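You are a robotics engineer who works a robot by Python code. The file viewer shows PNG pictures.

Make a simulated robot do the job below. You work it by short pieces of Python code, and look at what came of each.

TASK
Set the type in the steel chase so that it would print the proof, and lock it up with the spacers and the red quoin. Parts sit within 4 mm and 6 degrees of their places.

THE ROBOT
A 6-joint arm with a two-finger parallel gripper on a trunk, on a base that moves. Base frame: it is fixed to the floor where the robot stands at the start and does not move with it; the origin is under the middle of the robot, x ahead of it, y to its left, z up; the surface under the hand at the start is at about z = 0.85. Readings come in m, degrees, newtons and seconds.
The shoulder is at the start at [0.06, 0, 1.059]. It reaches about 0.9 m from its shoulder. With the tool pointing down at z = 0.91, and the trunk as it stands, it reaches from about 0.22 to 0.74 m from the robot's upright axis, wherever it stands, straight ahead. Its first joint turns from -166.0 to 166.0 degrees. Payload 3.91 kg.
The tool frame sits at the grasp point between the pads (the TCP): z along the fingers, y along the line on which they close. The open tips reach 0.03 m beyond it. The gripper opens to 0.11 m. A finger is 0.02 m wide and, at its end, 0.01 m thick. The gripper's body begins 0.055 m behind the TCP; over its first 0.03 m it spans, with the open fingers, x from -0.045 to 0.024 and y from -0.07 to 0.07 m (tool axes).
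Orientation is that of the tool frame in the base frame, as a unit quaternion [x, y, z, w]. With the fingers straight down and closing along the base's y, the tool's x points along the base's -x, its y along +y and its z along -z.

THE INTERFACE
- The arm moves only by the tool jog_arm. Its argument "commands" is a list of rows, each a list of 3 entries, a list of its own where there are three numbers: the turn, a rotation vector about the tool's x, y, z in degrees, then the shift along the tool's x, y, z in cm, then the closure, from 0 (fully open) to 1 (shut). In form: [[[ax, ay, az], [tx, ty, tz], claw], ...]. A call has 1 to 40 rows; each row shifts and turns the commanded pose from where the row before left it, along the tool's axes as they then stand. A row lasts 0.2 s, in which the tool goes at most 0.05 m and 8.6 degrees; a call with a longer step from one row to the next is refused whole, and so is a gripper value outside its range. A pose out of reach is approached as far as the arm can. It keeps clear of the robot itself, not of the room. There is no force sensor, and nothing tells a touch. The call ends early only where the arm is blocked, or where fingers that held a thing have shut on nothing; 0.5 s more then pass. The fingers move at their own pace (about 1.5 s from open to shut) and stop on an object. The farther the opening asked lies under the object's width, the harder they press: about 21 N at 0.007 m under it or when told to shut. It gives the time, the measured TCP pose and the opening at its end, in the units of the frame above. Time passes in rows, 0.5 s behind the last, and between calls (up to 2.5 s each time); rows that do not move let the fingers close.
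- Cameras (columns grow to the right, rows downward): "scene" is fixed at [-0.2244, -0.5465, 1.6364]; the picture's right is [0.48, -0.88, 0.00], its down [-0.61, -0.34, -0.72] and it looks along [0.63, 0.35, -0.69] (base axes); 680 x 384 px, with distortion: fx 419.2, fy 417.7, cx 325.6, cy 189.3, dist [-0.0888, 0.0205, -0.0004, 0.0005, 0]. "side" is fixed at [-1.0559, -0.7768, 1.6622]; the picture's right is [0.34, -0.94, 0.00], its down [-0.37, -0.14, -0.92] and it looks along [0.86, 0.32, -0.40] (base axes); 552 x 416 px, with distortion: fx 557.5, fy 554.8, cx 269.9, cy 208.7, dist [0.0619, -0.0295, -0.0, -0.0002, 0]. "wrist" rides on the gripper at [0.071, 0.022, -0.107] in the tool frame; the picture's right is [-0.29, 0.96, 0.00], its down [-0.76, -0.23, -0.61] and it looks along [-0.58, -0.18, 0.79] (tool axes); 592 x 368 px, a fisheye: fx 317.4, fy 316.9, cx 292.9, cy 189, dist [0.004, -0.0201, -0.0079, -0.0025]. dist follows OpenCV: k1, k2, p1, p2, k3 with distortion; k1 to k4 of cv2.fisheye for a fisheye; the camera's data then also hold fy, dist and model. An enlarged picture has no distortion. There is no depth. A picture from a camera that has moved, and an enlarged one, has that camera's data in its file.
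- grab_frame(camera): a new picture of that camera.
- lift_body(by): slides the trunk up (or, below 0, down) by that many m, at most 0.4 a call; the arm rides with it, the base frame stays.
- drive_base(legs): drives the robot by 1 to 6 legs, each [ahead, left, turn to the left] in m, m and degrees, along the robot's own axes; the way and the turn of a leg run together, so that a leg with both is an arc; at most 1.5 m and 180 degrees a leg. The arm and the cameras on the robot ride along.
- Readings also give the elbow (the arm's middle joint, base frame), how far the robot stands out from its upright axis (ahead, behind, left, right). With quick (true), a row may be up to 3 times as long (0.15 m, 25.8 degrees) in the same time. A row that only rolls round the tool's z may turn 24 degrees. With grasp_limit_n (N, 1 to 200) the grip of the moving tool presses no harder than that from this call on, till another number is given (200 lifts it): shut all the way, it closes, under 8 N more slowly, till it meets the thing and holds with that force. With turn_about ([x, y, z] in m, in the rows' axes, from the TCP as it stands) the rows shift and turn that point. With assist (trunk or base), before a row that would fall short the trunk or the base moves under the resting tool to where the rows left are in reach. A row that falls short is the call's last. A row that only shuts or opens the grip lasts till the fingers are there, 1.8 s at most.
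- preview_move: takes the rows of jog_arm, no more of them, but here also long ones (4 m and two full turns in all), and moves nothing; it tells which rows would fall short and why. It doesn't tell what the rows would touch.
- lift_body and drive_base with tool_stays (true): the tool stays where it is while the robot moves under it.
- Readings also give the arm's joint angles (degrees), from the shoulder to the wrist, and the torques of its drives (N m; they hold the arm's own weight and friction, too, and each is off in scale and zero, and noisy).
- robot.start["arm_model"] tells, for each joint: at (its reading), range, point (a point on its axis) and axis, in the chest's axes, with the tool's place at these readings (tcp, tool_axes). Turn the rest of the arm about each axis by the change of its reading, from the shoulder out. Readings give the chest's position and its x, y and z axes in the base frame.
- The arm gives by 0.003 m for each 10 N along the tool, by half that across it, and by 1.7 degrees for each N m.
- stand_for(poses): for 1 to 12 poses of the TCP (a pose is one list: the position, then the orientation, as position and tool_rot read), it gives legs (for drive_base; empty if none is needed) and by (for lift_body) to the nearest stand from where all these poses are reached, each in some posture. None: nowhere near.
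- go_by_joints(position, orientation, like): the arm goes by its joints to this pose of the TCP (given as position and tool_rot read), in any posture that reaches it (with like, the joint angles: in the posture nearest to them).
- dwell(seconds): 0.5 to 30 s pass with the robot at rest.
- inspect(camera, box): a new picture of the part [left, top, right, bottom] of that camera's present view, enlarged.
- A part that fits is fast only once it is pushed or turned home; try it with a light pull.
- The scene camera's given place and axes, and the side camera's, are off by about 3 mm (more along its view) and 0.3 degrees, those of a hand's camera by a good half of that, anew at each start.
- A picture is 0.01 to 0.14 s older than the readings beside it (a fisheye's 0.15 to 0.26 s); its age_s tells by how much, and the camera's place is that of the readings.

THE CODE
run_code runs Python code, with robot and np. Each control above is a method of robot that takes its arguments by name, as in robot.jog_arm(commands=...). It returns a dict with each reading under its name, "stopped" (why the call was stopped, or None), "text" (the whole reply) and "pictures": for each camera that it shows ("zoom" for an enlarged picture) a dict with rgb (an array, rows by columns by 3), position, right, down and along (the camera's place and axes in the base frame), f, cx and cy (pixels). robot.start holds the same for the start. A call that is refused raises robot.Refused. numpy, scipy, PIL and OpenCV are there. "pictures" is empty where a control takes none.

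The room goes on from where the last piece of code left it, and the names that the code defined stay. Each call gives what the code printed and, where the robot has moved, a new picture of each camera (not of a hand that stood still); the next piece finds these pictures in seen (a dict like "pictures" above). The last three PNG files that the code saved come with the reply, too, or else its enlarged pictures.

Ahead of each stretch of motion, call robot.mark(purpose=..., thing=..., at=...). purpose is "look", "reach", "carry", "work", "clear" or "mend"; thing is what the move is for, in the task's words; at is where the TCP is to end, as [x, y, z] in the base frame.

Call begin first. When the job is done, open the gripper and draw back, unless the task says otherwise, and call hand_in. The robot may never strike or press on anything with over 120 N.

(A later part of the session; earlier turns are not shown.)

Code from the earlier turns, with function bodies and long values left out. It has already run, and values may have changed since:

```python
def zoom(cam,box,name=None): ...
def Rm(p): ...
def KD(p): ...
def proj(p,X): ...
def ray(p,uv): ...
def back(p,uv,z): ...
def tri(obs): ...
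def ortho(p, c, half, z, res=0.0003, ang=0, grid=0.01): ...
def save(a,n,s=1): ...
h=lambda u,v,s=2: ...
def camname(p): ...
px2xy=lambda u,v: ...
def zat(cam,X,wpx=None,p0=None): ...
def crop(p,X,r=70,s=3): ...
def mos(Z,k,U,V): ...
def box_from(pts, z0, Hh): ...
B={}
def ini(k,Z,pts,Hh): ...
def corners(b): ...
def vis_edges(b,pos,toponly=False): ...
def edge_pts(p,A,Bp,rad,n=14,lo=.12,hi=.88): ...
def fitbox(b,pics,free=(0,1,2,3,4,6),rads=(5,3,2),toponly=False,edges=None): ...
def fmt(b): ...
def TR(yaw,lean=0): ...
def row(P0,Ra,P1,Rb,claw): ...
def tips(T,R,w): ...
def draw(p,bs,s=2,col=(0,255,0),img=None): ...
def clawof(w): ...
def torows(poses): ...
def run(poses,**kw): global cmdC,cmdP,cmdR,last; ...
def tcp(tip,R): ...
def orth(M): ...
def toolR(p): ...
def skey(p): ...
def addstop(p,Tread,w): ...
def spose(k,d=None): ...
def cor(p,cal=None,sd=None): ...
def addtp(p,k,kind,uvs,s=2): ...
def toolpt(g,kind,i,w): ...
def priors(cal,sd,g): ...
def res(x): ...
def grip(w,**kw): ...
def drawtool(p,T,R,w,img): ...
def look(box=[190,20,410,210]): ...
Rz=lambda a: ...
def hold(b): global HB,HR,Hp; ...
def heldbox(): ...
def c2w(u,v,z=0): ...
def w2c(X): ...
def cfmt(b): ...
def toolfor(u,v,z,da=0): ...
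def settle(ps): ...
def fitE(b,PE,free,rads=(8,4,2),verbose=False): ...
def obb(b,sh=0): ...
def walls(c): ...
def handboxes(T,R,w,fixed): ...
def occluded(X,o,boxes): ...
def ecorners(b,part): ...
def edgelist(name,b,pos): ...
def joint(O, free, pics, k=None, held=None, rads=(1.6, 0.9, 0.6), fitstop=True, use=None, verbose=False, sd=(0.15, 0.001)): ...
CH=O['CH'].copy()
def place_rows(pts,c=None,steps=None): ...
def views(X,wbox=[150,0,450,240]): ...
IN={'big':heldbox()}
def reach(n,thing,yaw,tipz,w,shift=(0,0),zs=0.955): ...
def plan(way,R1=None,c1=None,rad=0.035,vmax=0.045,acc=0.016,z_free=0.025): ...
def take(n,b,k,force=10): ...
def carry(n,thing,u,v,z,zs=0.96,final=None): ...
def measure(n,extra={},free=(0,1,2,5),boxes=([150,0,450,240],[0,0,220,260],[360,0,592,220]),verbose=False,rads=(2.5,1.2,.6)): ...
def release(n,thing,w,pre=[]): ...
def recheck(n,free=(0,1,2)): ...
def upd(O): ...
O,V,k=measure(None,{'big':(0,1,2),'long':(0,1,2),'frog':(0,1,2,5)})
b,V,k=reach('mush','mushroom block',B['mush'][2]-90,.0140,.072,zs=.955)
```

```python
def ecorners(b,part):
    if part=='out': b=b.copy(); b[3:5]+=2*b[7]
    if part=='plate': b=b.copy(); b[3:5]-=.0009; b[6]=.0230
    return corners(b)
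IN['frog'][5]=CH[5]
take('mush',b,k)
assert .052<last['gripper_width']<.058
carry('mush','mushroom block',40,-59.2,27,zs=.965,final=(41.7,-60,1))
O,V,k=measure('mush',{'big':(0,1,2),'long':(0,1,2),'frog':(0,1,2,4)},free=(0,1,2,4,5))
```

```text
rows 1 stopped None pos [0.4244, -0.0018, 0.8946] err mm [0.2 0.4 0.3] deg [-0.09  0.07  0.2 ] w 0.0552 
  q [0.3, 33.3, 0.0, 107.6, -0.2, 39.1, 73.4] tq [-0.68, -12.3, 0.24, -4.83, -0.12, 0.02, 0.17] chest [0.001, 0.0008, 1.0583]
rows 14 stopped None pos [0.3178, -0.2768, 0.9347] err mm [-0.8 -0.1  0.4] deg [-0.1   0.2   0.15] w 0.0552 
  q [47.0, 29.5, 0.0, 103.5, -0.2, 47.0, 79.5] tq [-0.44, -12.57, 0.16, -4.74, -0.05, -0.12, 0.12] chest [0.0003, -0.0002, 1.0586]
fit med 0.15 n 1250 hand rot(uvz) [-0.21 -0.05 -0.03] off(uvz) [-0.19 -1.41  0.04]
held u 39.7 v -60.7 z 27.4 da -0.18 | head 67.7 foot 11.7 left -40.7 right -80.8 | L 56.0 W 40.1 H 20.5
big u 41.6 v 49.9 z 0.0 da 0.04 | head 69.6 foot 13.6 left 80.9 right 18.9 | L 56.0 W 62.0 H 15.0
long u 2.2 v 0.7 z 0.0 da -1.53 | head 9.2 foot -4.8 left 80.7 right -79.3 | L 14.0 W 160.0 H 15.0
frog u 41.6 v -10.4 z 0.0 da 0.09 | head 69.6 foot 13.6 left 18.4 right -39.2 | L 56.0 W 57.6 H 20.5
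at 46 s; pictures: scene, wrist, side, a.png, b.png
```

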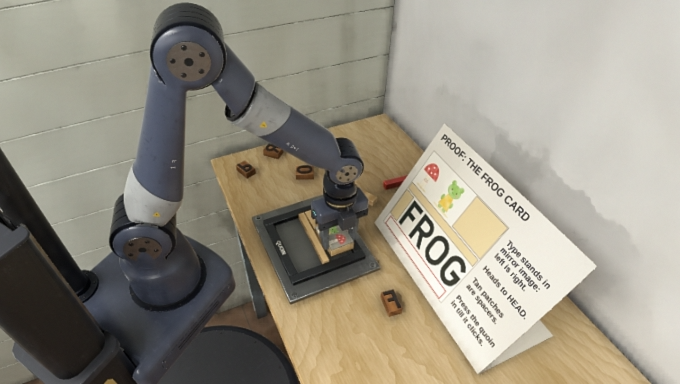

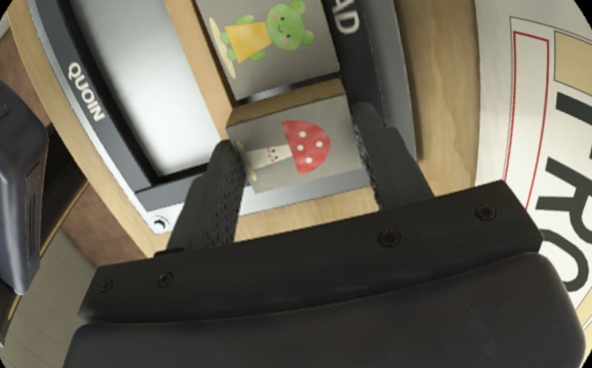

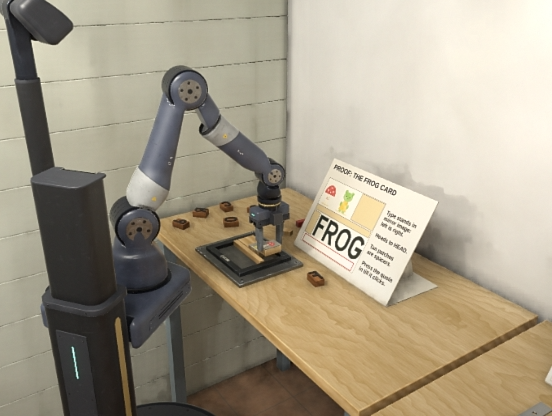

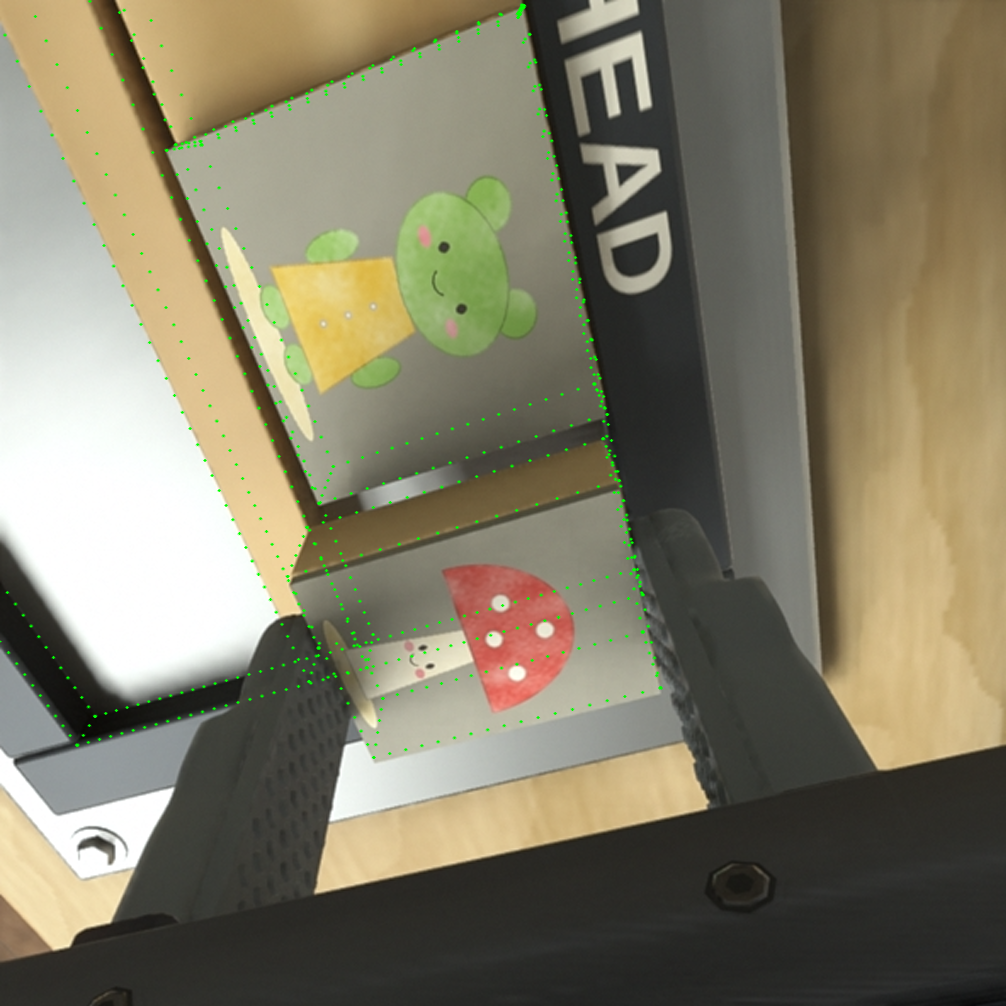

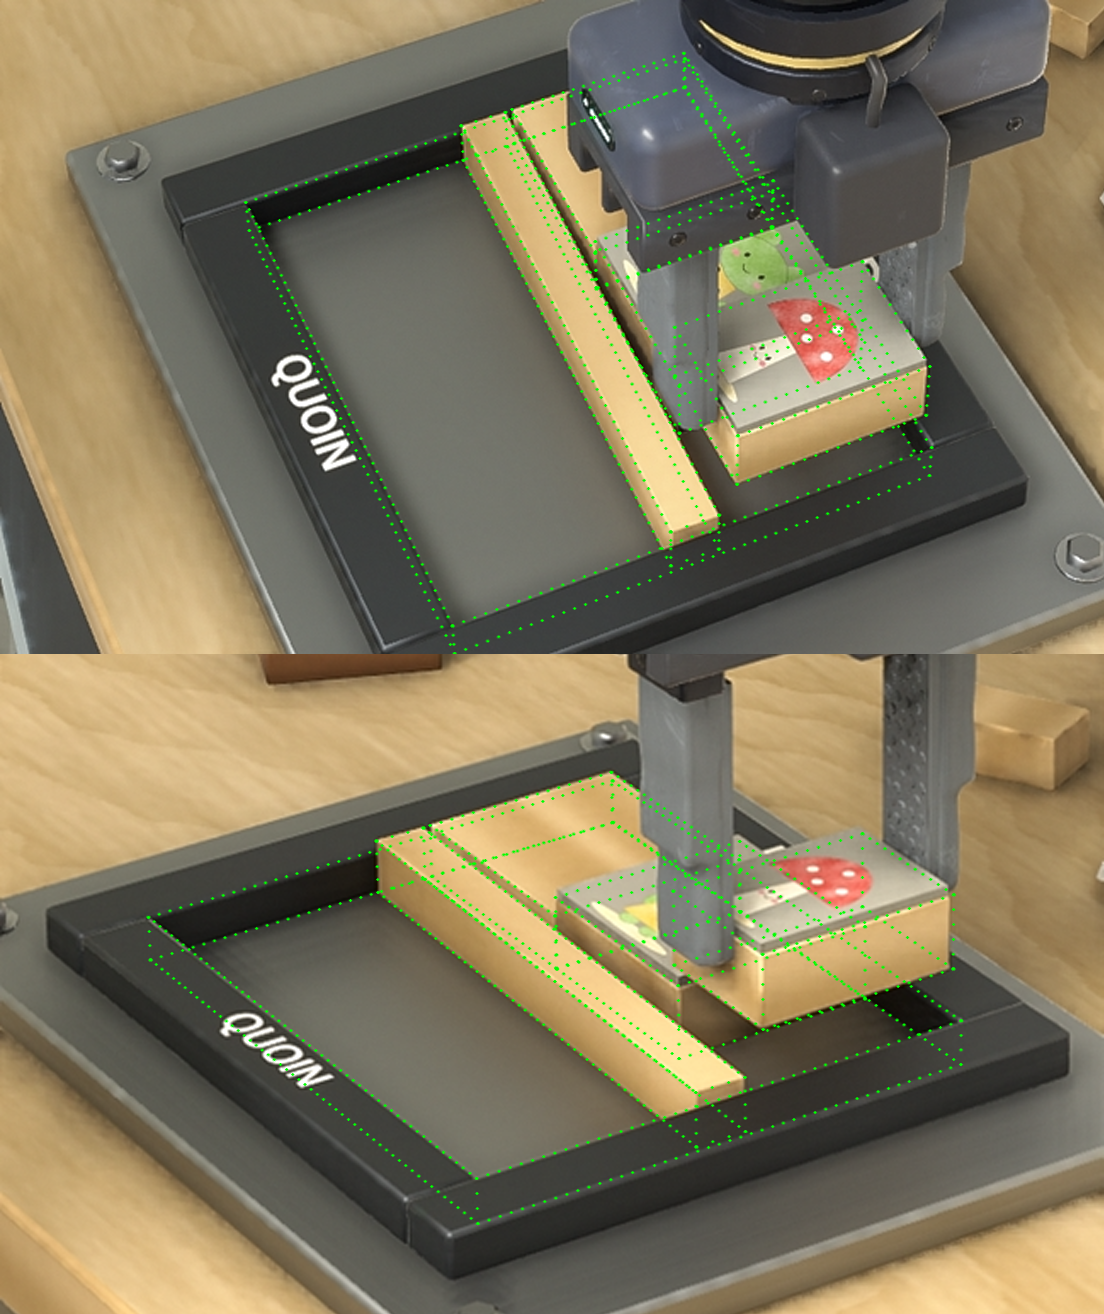

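```python
O['frog'][4]=.058; O['_true'][4]=.040; upd(O)
def zfor(tip): return tip-((toolfor(0,0,0)[0][2]-.03-CH[5])*1e3)
zz=zfor(16.6); print(zz)
run(settle(place_rows([(39.7,-60.7,19),(39.7,-59.7,15),(39.8,-59.7,8),(41.5,-59.9,zz)],steps=[2,1,2,2])))
O,V,k=measure('mush',{'long':(0,1,2),'frog':(0,1,2)})
```

```text
2.0993797591195005
rows 9 stopped None pos [0.3202, -0.278, 0.9087] err mm [-0.4 -0.9 -0.3] deg [-0.1   0.2  -0.03] w 0.0552 
  q [46.9, 33.1, 0.0, 103.9, -0.2, 43.0, 79.6] tq [-0.45, -13.09, 0.15, -4.86, -0.08, -0.04, 0.12] chest [0.0004, -0.0003, 1.0586]
fit med 0.17 n 1126 hand rot(uvz) [-0.17  0.07 -0.11] off(uvz) [-0.16 -1.67  0.38]
held u 41.4 v -60.5 z 2.2 da 0.02 | head 69.4 foot 13.4 left -40.5 right -80.5 | L 56.0 W 40.0 H 20.5
long u 2.3 v 0.8 z 0.0 da -1.52 | head 9.3 foot -4.7 left 80.8 right -79.2 | L 14.0 W 160.0 H 15.0
frog u 41.7 v -10.6 z 0.0 da 0.13 | head 69.7 foot 13.7 left 18.4 right -39.6 | L 56.0 W 58.0 H 20.5
at 48 s; pictures: scene, wrist, side, a.png, b.png
```

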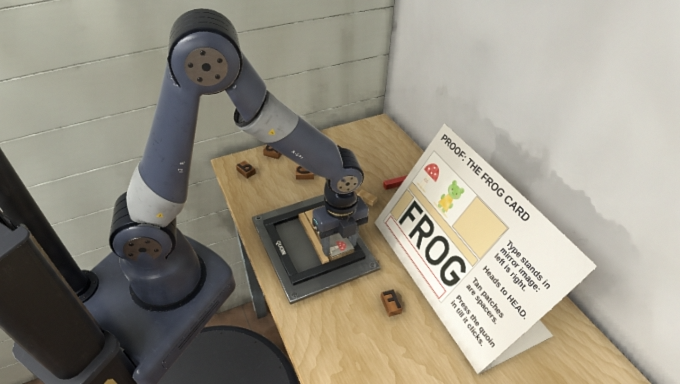

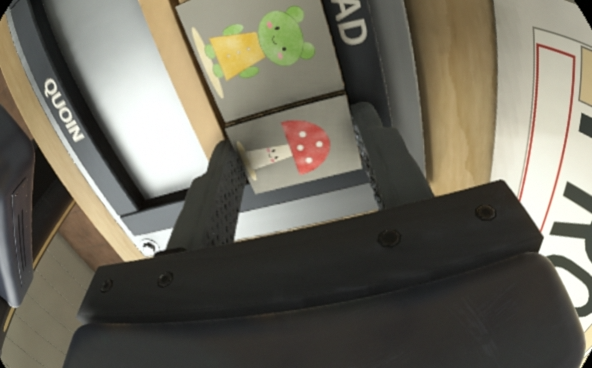

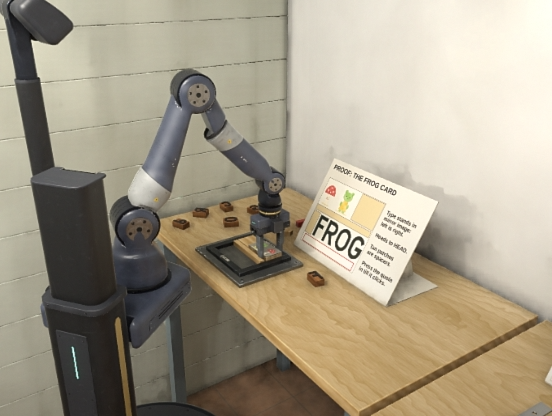

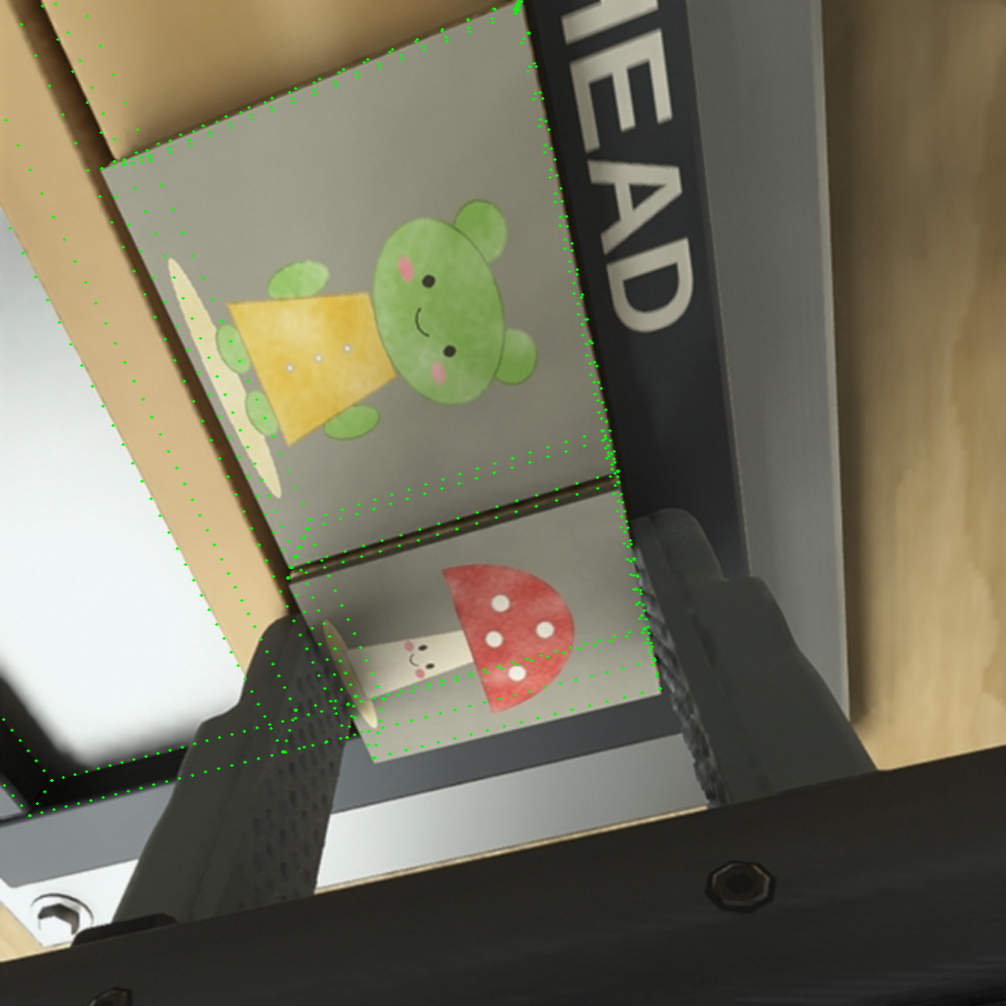

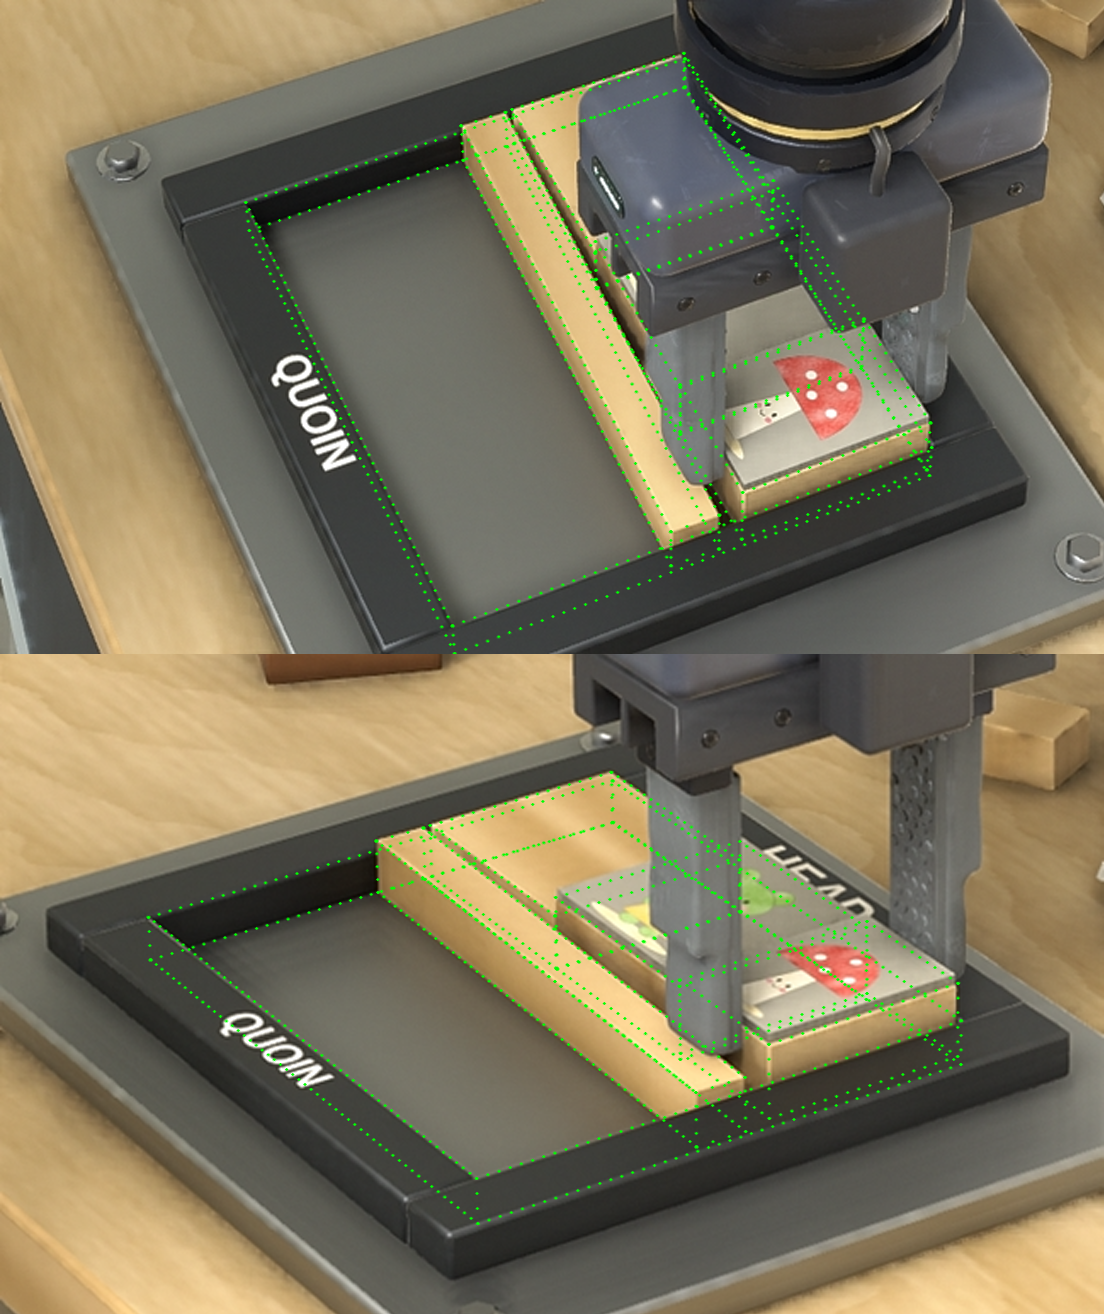

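```python
upd(O)
release('mush','mushroom block',.061)
O,V,k=measure(None,{'long':(0,1,2),'mush':(0,1,2,5)}); upd(O); IN['mush'][5]=CH[5]
B['small'][2]-=180; B['small'][3]=.05; B['small'][6]=.015
b=recheck('small',(0,1,2,3,4)); assert np.linalg.norm(b[:2]-B['small'][:2])<.001
b,V,k=reach('small','small spacer',B['small'][2],.005,.038,zs=.955)
```

```text
rows 1 stopped None pos [0.3199, -0.2775, 0.9092] err mm [-0.7 -0.4  0.2] deg [-0.1   0.2  -0.03] w 0.0613 
  q [46.8, 33.0, 0.0, 104.0, -0.2, 43.1, 79.6] tq [-0.08, -13.01, 0.15, -4.73, -0.1, -0.01, 0.03] chest [0.0004, -0.0003, 1.0586]
fit med 0.17 n 1192 hand rot(uvz) [-0.2   0.04 -0.11] off(uvz) [-0.5  -1.16  0.13]
long u 2.2 v 0.7 z 0.0 da -1.50 | head 9.2 foot -4.8 left 80.7 right -79.3 | L 14.0 W 160.0 H 15.0
mush u 41.3 v -59.8 z -0.4 da 0.01 | head 69.3 foot 13.3 left -39.8 right -79.8 | L 56.0 W 40.0 H 20.5
fit med 0.20 n 42 hand rot(uvz) [-0.2   0.04 -0.11] off(uvz) [-0.5  -1.16  0.13]
recheck small xy 0.5212 -0.2565 ang -98.5 L 49.9 W 23.1 z0 0.8503 H 15.0 shift mm [0.1 0.2]
rows 12 stopped None pos [0.5204, -0.2575, 0.8852] err mm [-0.7 -0.8 -0.1] deg [ 0.01  0.16 -0.08] w 0.0379 
  q [29.2, 51.9, 0.0, 72.8, -0.1, 55.4, 69.7] tq [0.05, -19.14, 0.07, -5.74, -0.12, -0.06, 0.1] chest [0.0011, -0.0003, 1.0584]
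fit med 0.25 n 92 hand rot(uvz) [-0.  0.  0.] off(uvz) [ 0.45 -0.2  -0.36]
xy 0.5218 -0.2564 ang -98.6 L 50.0 W 21.5 z0 0.8503 H 15.0
in tool mm [ 0.8  0.3 34.6]
at 52 s; pictures: scene, wrist, side, b.png, a.png
```

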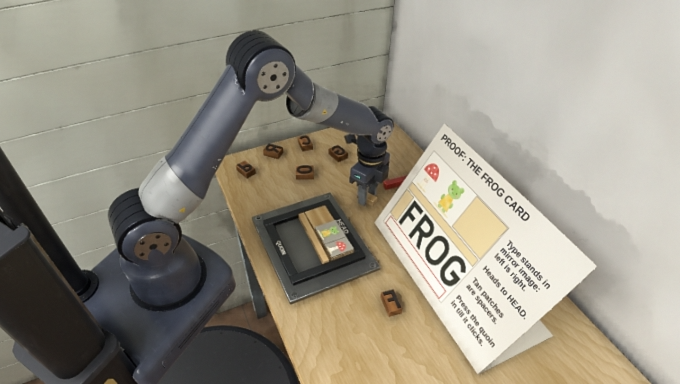

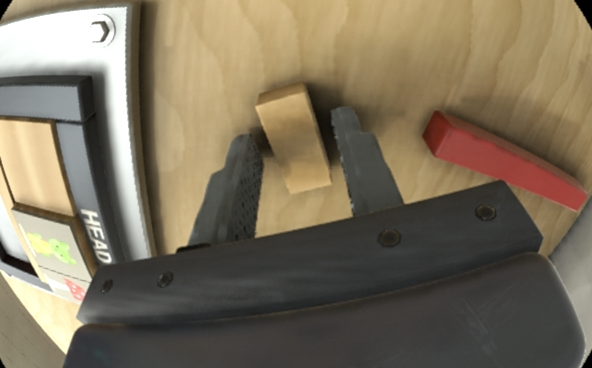

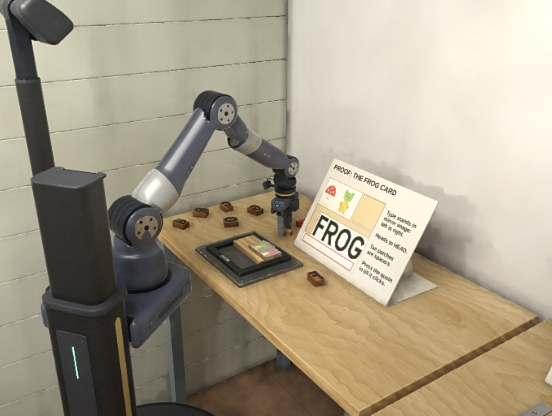

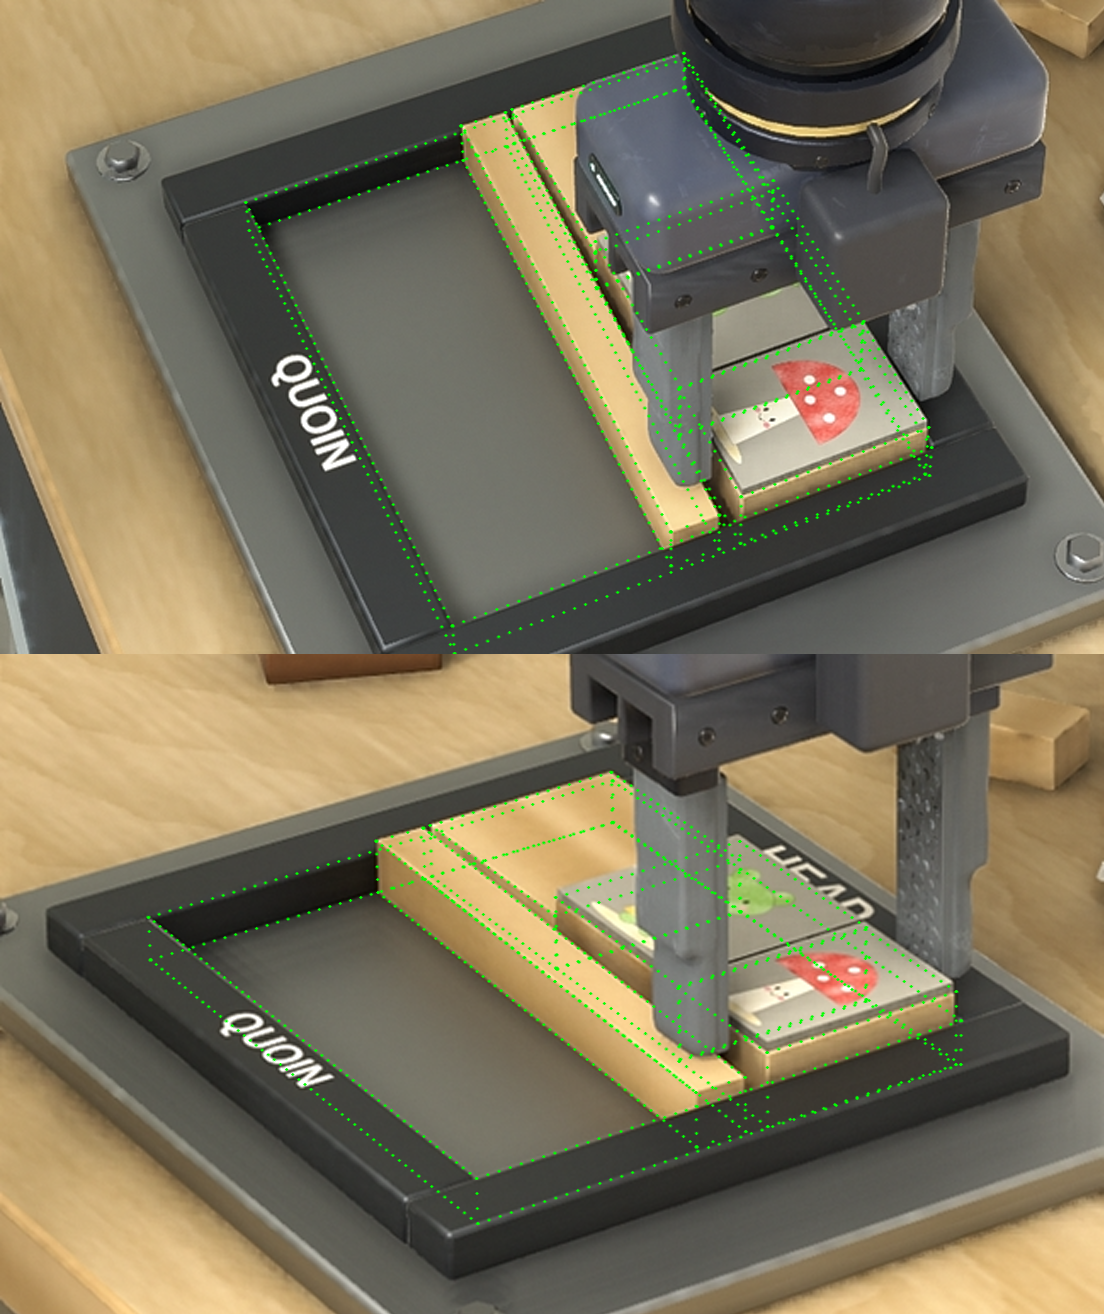

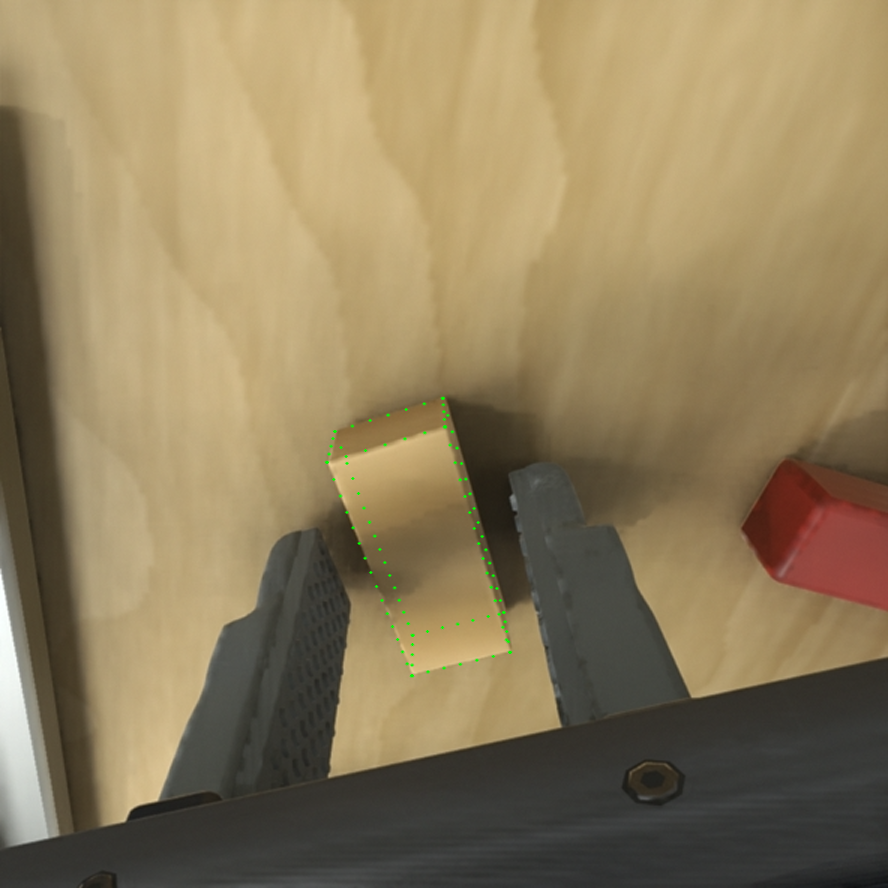

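```python
q1,kq=look([405,90,592,225]); 
take('small',b,k)
assert .018<last['gripper_width']<.024
carry('small','small spacer',-36,-53.3,1.5,zs=.96,final=(-25,-55,0))
O,V,k=measure('small',{'long':(0,1,2),'mush':(0,1,2)},free=(0,1,2,3,4,5))
save(draw(q1,[B['quoin']],1.7),'c')
```

```text
rows 1 stopped None pos [0.52, -0.2574, 0.885] err mm [-1.1 -0.7 -0.3] deg [ 0.16 -0.01 -0.08] w 0.0214 
  q [29.3, 51.8, 0.0, 73.0, 0.3, 55.2, 69.4] tq [-0.25, -18.55, 0.28, -5.24, 0.06, -0.08, 0.07] chest [0.001, -0.0003, 1.0584]
rows 15 stopped None pos [0.259, -0.2284, 0.8996] err mm [-2.4 -0.8  1.1] deg [-0.04 -0.11 -0.32] w 0.0214 
  q [48.8, 26.5, 0.0, 118.7, 0.1, 34.7, -12.2] tq [-0.27, -9.34, 0.15, -4.14, -0.02, -0.13, 0.13] chest [0.0007, 0.0008, 1.0586]
fit med 0.17 n 803 hand rot(uvz) [ 0.15 -0.18 -0.26] off(uvz) [-1.33 -1.33  0.91]
held u -37.5 v -54.6 z 2.5 da -0.31 | head -12.4 foot -62.6 left -43.5 right -65.6 | L 50.1 W 22.1 H 15.0
long u 2.1 v 0.9 z 0.0 da -1.37 | head 9.1 foot -4.9 left 80.9 right -79.1 | L 14.0 W 160.0 H 15.0
mush u 41.1 v -60.2 z 0.0 da 0.05 | head 69.1 foot 13.1 left -40.2 right -80.2 | L 56.0 W 40.0 H 20.5
at 57 s; pictures: scene, wrist, side, a.png, b.png, c.png
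```

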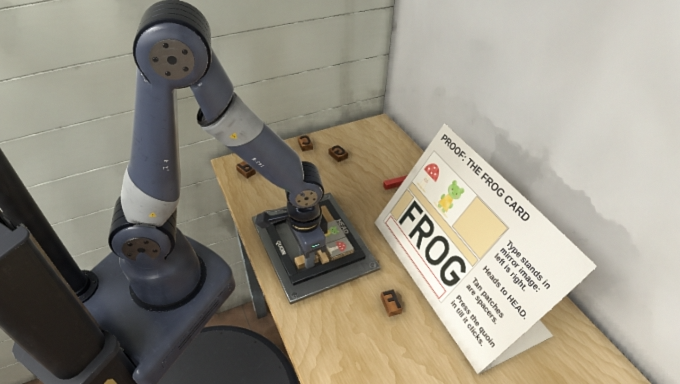

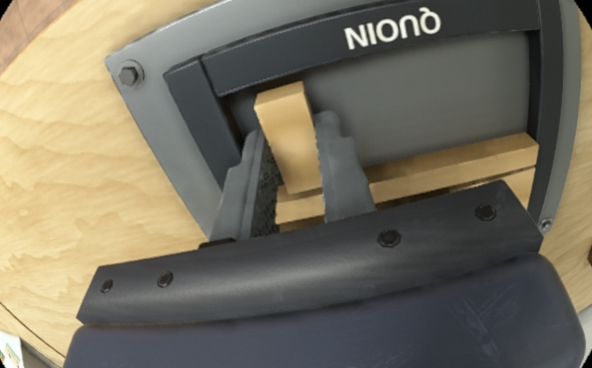

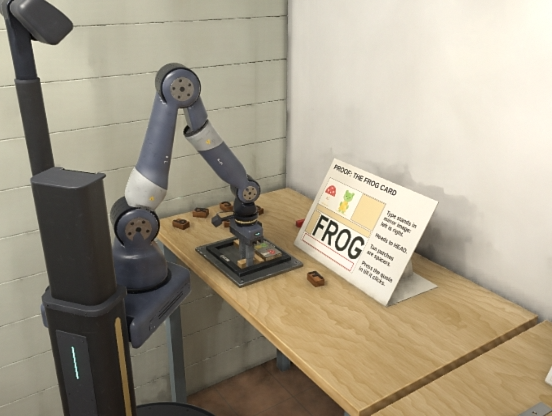

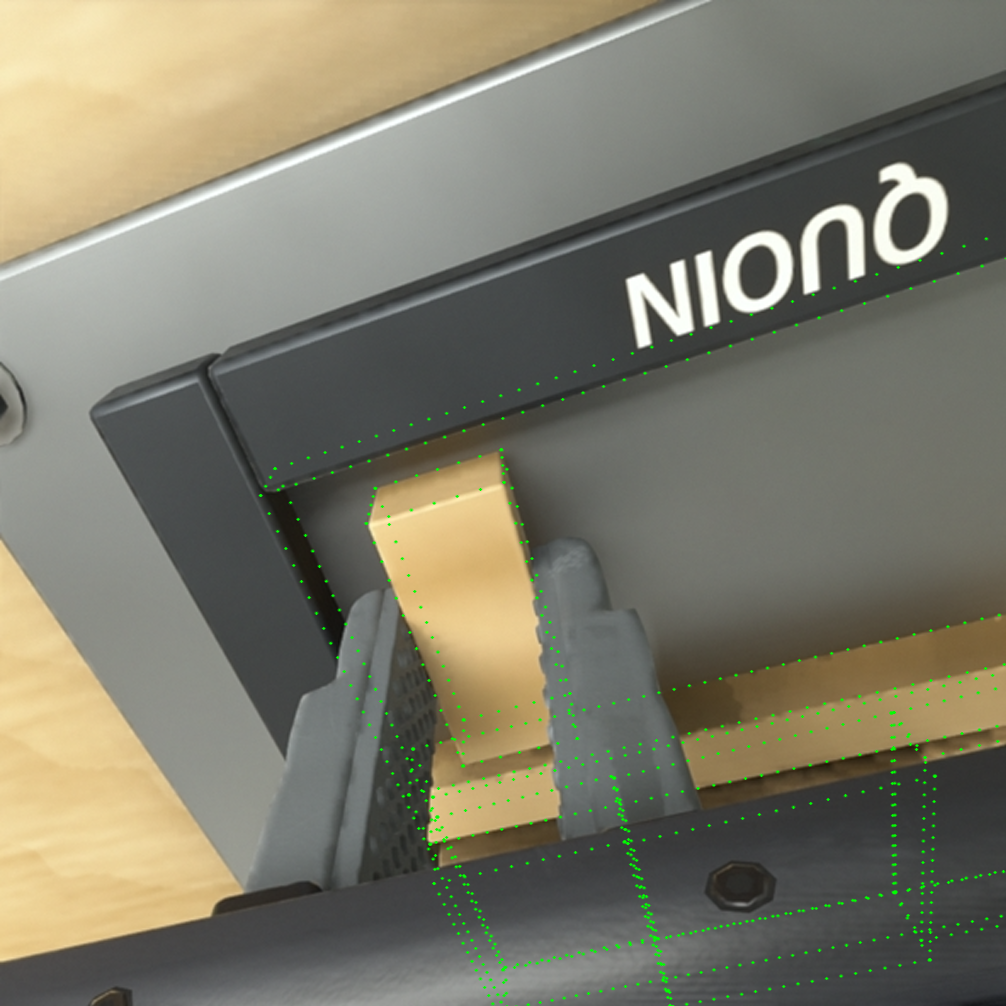

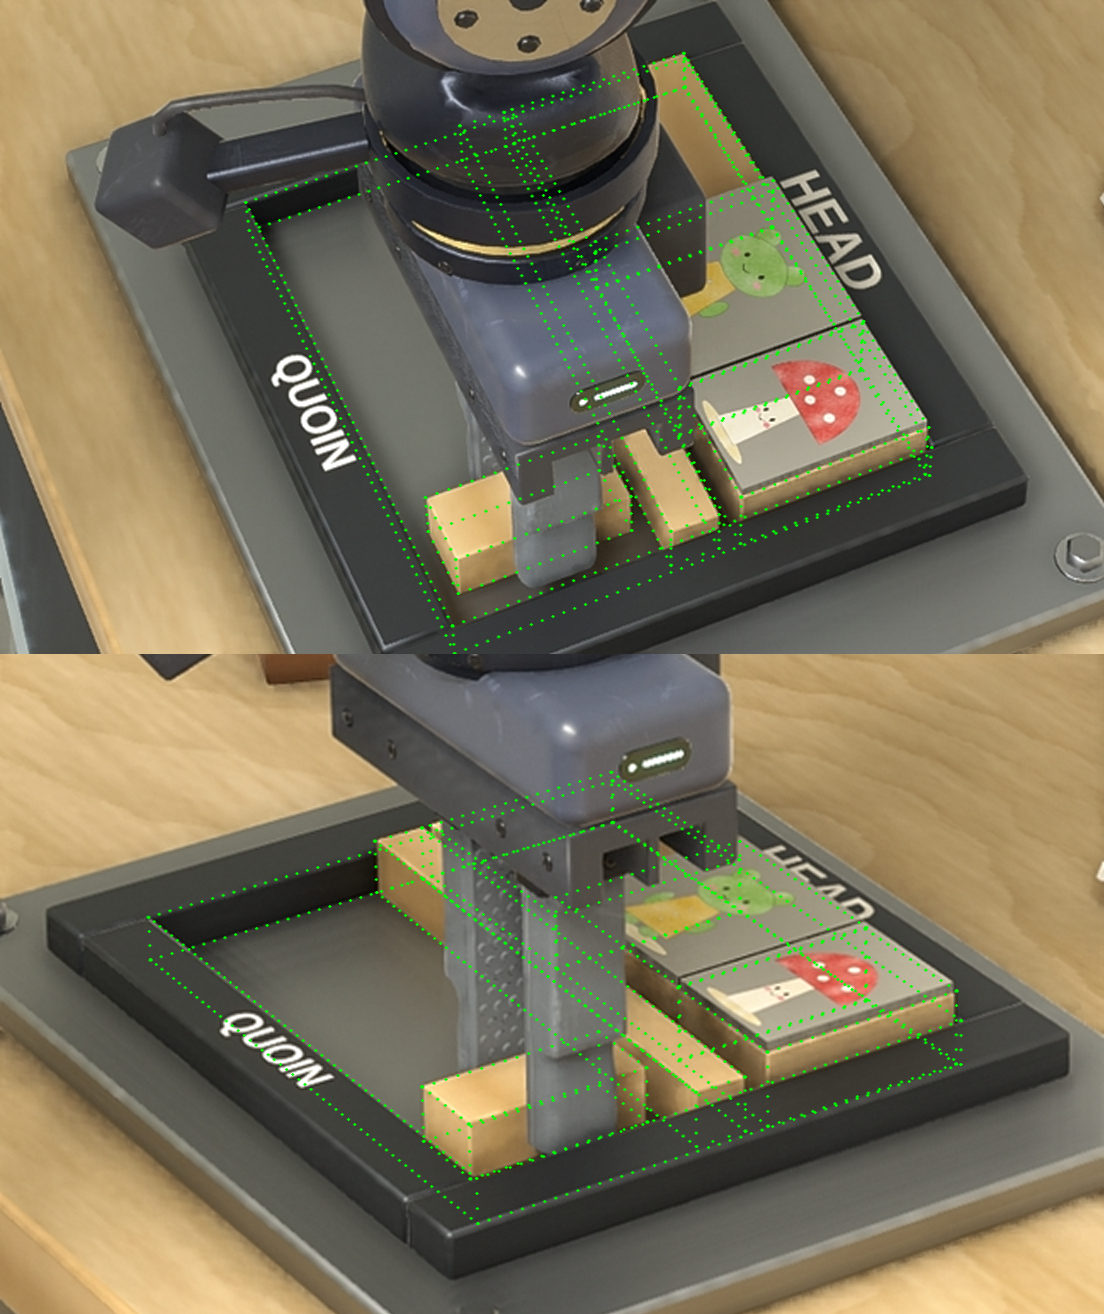

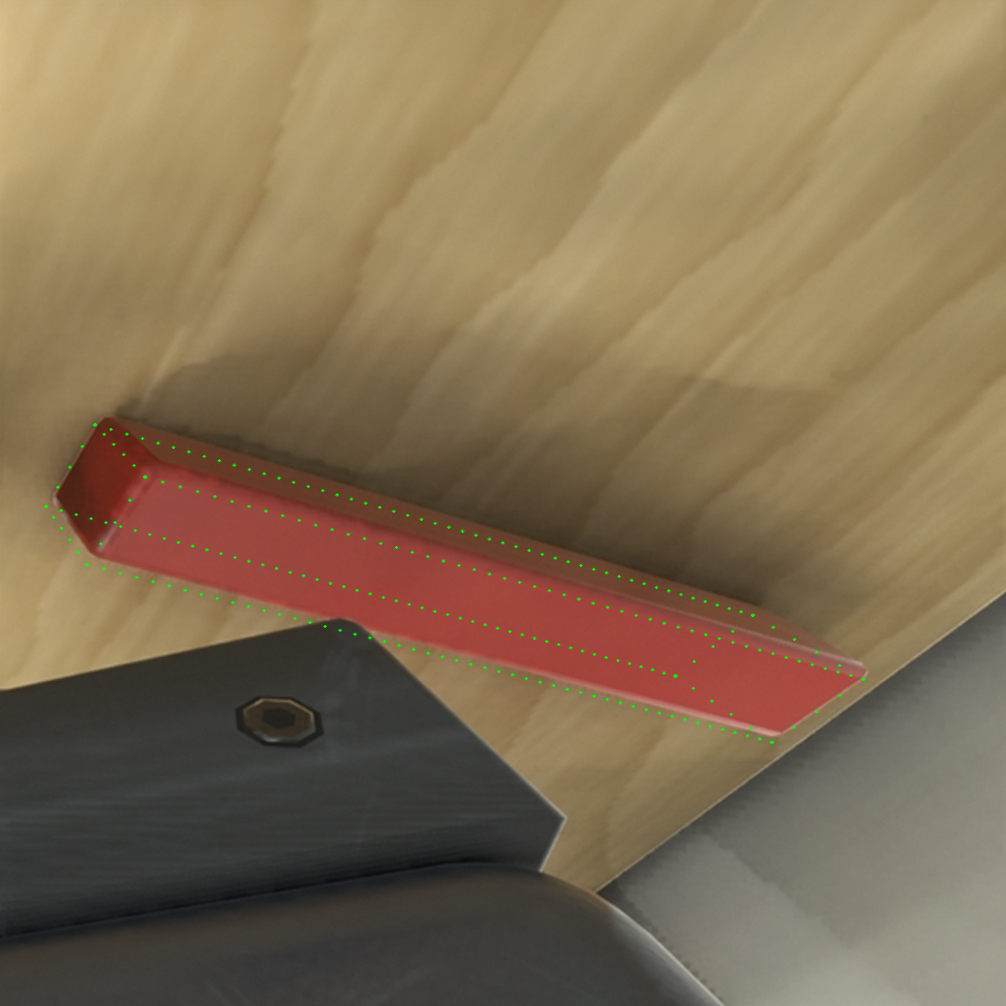

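```python
O['_true'][3:5]=.05,.022; upd(O)
robot.mark(purpose='carry',thing='small spacer',at=list(toolfor(-25.2,-54.8,0)[0]))
release('small','small spacer',.026,place_rows([(-28,-54.8,1),(-25.2,-54.8,.2)],steps=[3,2]))
IN['long'][:2]=c2w(6.7,.6)[:2]; IN['long'][2]=CH[2]
O,V,k=measure(None,{'long':(0,1,2),'small':(0,1,2),'mush':(0,1,2)}); upd(O)
for n in 'FROG': B[n][3]=.05; B[n][6]=.0195
b=recheck('F',(0,1,2,3,4,6)); assert np.linalg.norm(b[:2]-B['F'][:2])<.001
b,V,k=reach('F','letter F',B['F'][2]-90,.0135,.066,zs=.955)
```

```text
rows 5 stopped None pos [0.2693, -0.235, 0.8983] err mm [-1.9  0.   2. ] deg [ 0.18 -0.18 -0.12] w 0.0214 
  q [48.4, 28.2, 0.0, 116.5, 0.2, 35.3, -12.4] tq [0.08, -9.46, 0.01, -4.34, -0.08, -0.32, 0.03] chest [0.0005, 0.001, 1.0587]
rows 1 stopped None pos [0.2701, -0.236, 0.8962] err mm [-1.1 -1.  -0.1] deg [ 0.18 -0.18 -0.12] w 0.0263 
  q [48.4, 28.3, 0.0, 116.5, 0.2, 35.2, -12.4] tq [-0.3, -10.88, 0.3, -3.73, -0.14, -0.06, 0.15] chest [0.0007, 0.0008, 1.0586]
fit med 0.19 n 774 hand rot(uvz) [ 0.09 -0.07 -0.1 ] off(uvz) [-0.6  -1.51 -0.49]
long u 6.0 v 0.9 z 0.0 da 0.39 | head 13.0 foot -1.0 left 80.9 right -79.1 | L 14.0 W 160.0 H 15.0
small u -25.6 v -54.8 z 0.0 da 0.25 | head -0.6 foot -50.6 left -43.8 right -65.8 | L 50.0 W 22.0 H 15.0
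mush u 41.5 v -60.2 z 0.0 da 0.43 | head 69.5 foot 13.5 left -40.2 right -80.2 | L 56.0 W 40.0 H 20.5
fit med 0.25 n 127 hand rot(uvz) [ 0.09 -0.07 -0.1 ] off(uvz) [-0.6  -1.51 -0.49]
recheck F xy 0.2558 -0.4362 ang 44.4 L 50.0 W 29.0 z0 0.8503 H 20.1 shift mm [-0.1  0.1]
rows 12 stopped None pos [0.2552, -0.4376, 0.8926] err mm [-0.7 -1.3 -1.2] deg [ 0.17 -0.19  0.26] w 0.0654 
  q [66.0, 45.4, 0.0, 84.0, 0.2, 50.6, -20.8] tq [-0.33, -17.6, 0.21, -5.31, -0.1, -0.09, 0.11] chest [0.0004, -0.0004, 1.0583]
fit med 0.22 n 132 hand rot(uvz) [-0.03  0.01 -0.02] off(uvz) [-0.28 -1.73 -0.51]
xy 0.2559 -0.4361 ang 44.5 L 50.0 W 28.7 z0 0.8503 H 19.5
in tool mm [ 0.1  1.9 43. ]
at 61 s; pictures: scene, wrist, side, b.png, a.png
```

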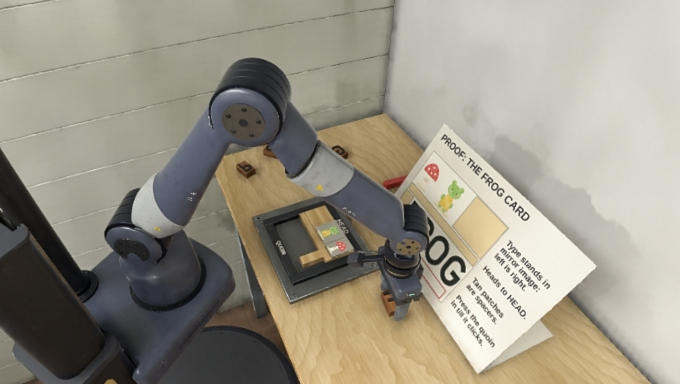

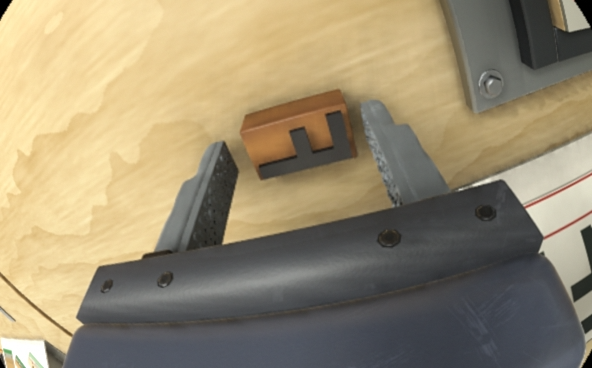

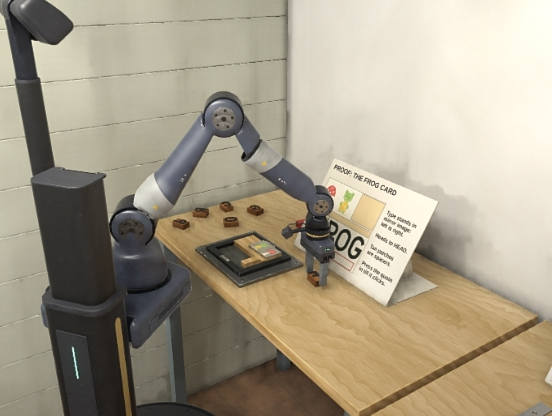

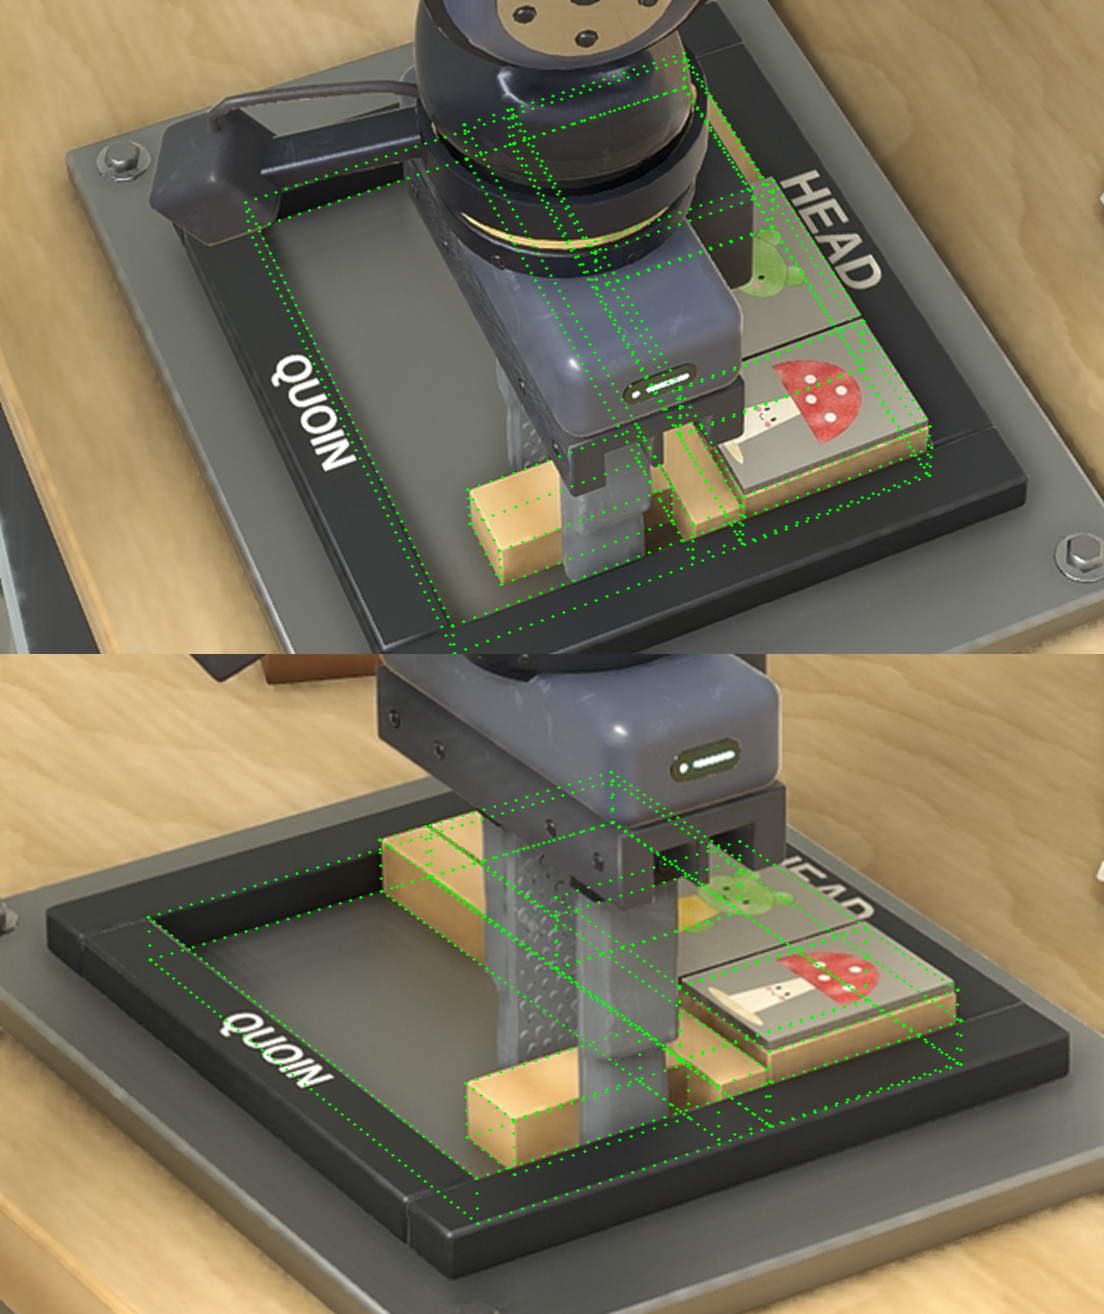

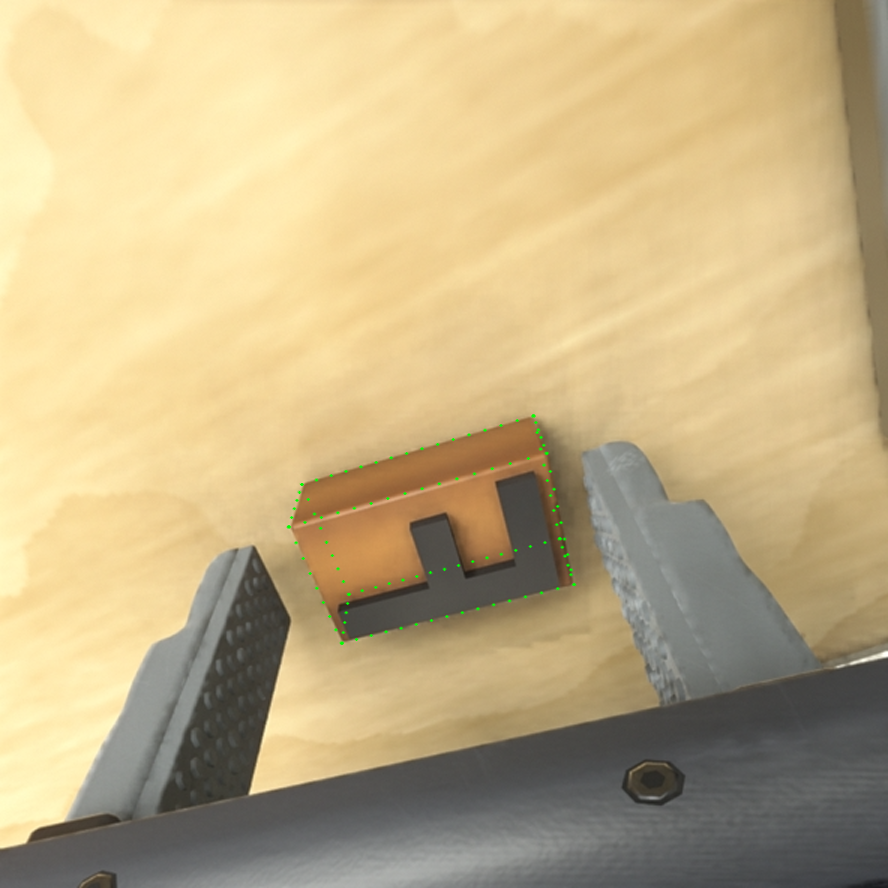

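```python
_el=edgelist
def edgelist(name,b,pos):
    E=_el(name,b,pos)
    if name in ('F','R','O','G'):
        C,N=corners(b)
        E=[e for e in E if not(e[1]<4 and e[2]<4 and (pos-C[e[1]])@N[e[1]]/(pos-C[e[1]])[2]<-.42)]
    return E
take('F',b,k)
assert .047<last['gripper_width']<.052
carry('F','letter F',-28.5,-23.5,zfor(17.5),zs=.96,final=(-25,-44.6,3))
O,V,k=measure('F',{'long':(0,1,2),'small':(0,1,2)},free=(0,1,2,4,5))
```

```text
rows 1 stopped None pos [0.255, -0.438, 0.8925] err mm [-0.9 -1.7 -1.3] deg [ 0.21 -0.09  0.26] w 0.0495 
  q [66.1, 45.5, 0.0, 83.8, 0.2, 50.8, -20.8] tq [-0.08, -16.06, 0.18, -5.59, -0.21, -0.04, 0.12] chest [0.0004, -0.0003, 1.0583]
rows 17 stopped None pos [0.2832, -0.2069, 0.9096] err mm [-1.2  0.8 -0.3] deg [ 0.  -0.  -0.1] w 0.0495 
  q [43.1, 25.0, 0.0, 118.1, 0.2, 36.8, 83.3] tq [-0.34, -9.74, 0.13, -4.2, -0.12, -0.09, 0.03] chest [0.0012, -0.0002, 1.0582]
fit med 0.20 n 1116 hand rot(uvz) [-0.03  0.05 -0.09] off(uvz) [-1.88 -1.12 -0.41]
held u -30.3 v -23.7 z 3.8 da 0.19 | head -5.3 foot -55.3 left -10.4 right -37.0 | L 50.0 W 26.6 H 19.5
long u 6.1 v 0.6 z 0.0 da 0.44 | head 13.1 foot -0.9 left 80.6 right -79.4 | L 14.0 W 160.0 H 15.0
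small u -25.5 v -55.0 z 0.0 da 0.32 | head -0.5 foot -50.5 left -44.0 right -66.0 | L 50.0 W 22.0 H 15.0
at 66 s; pictures: scene, wrist, side, a.png, b.png
```

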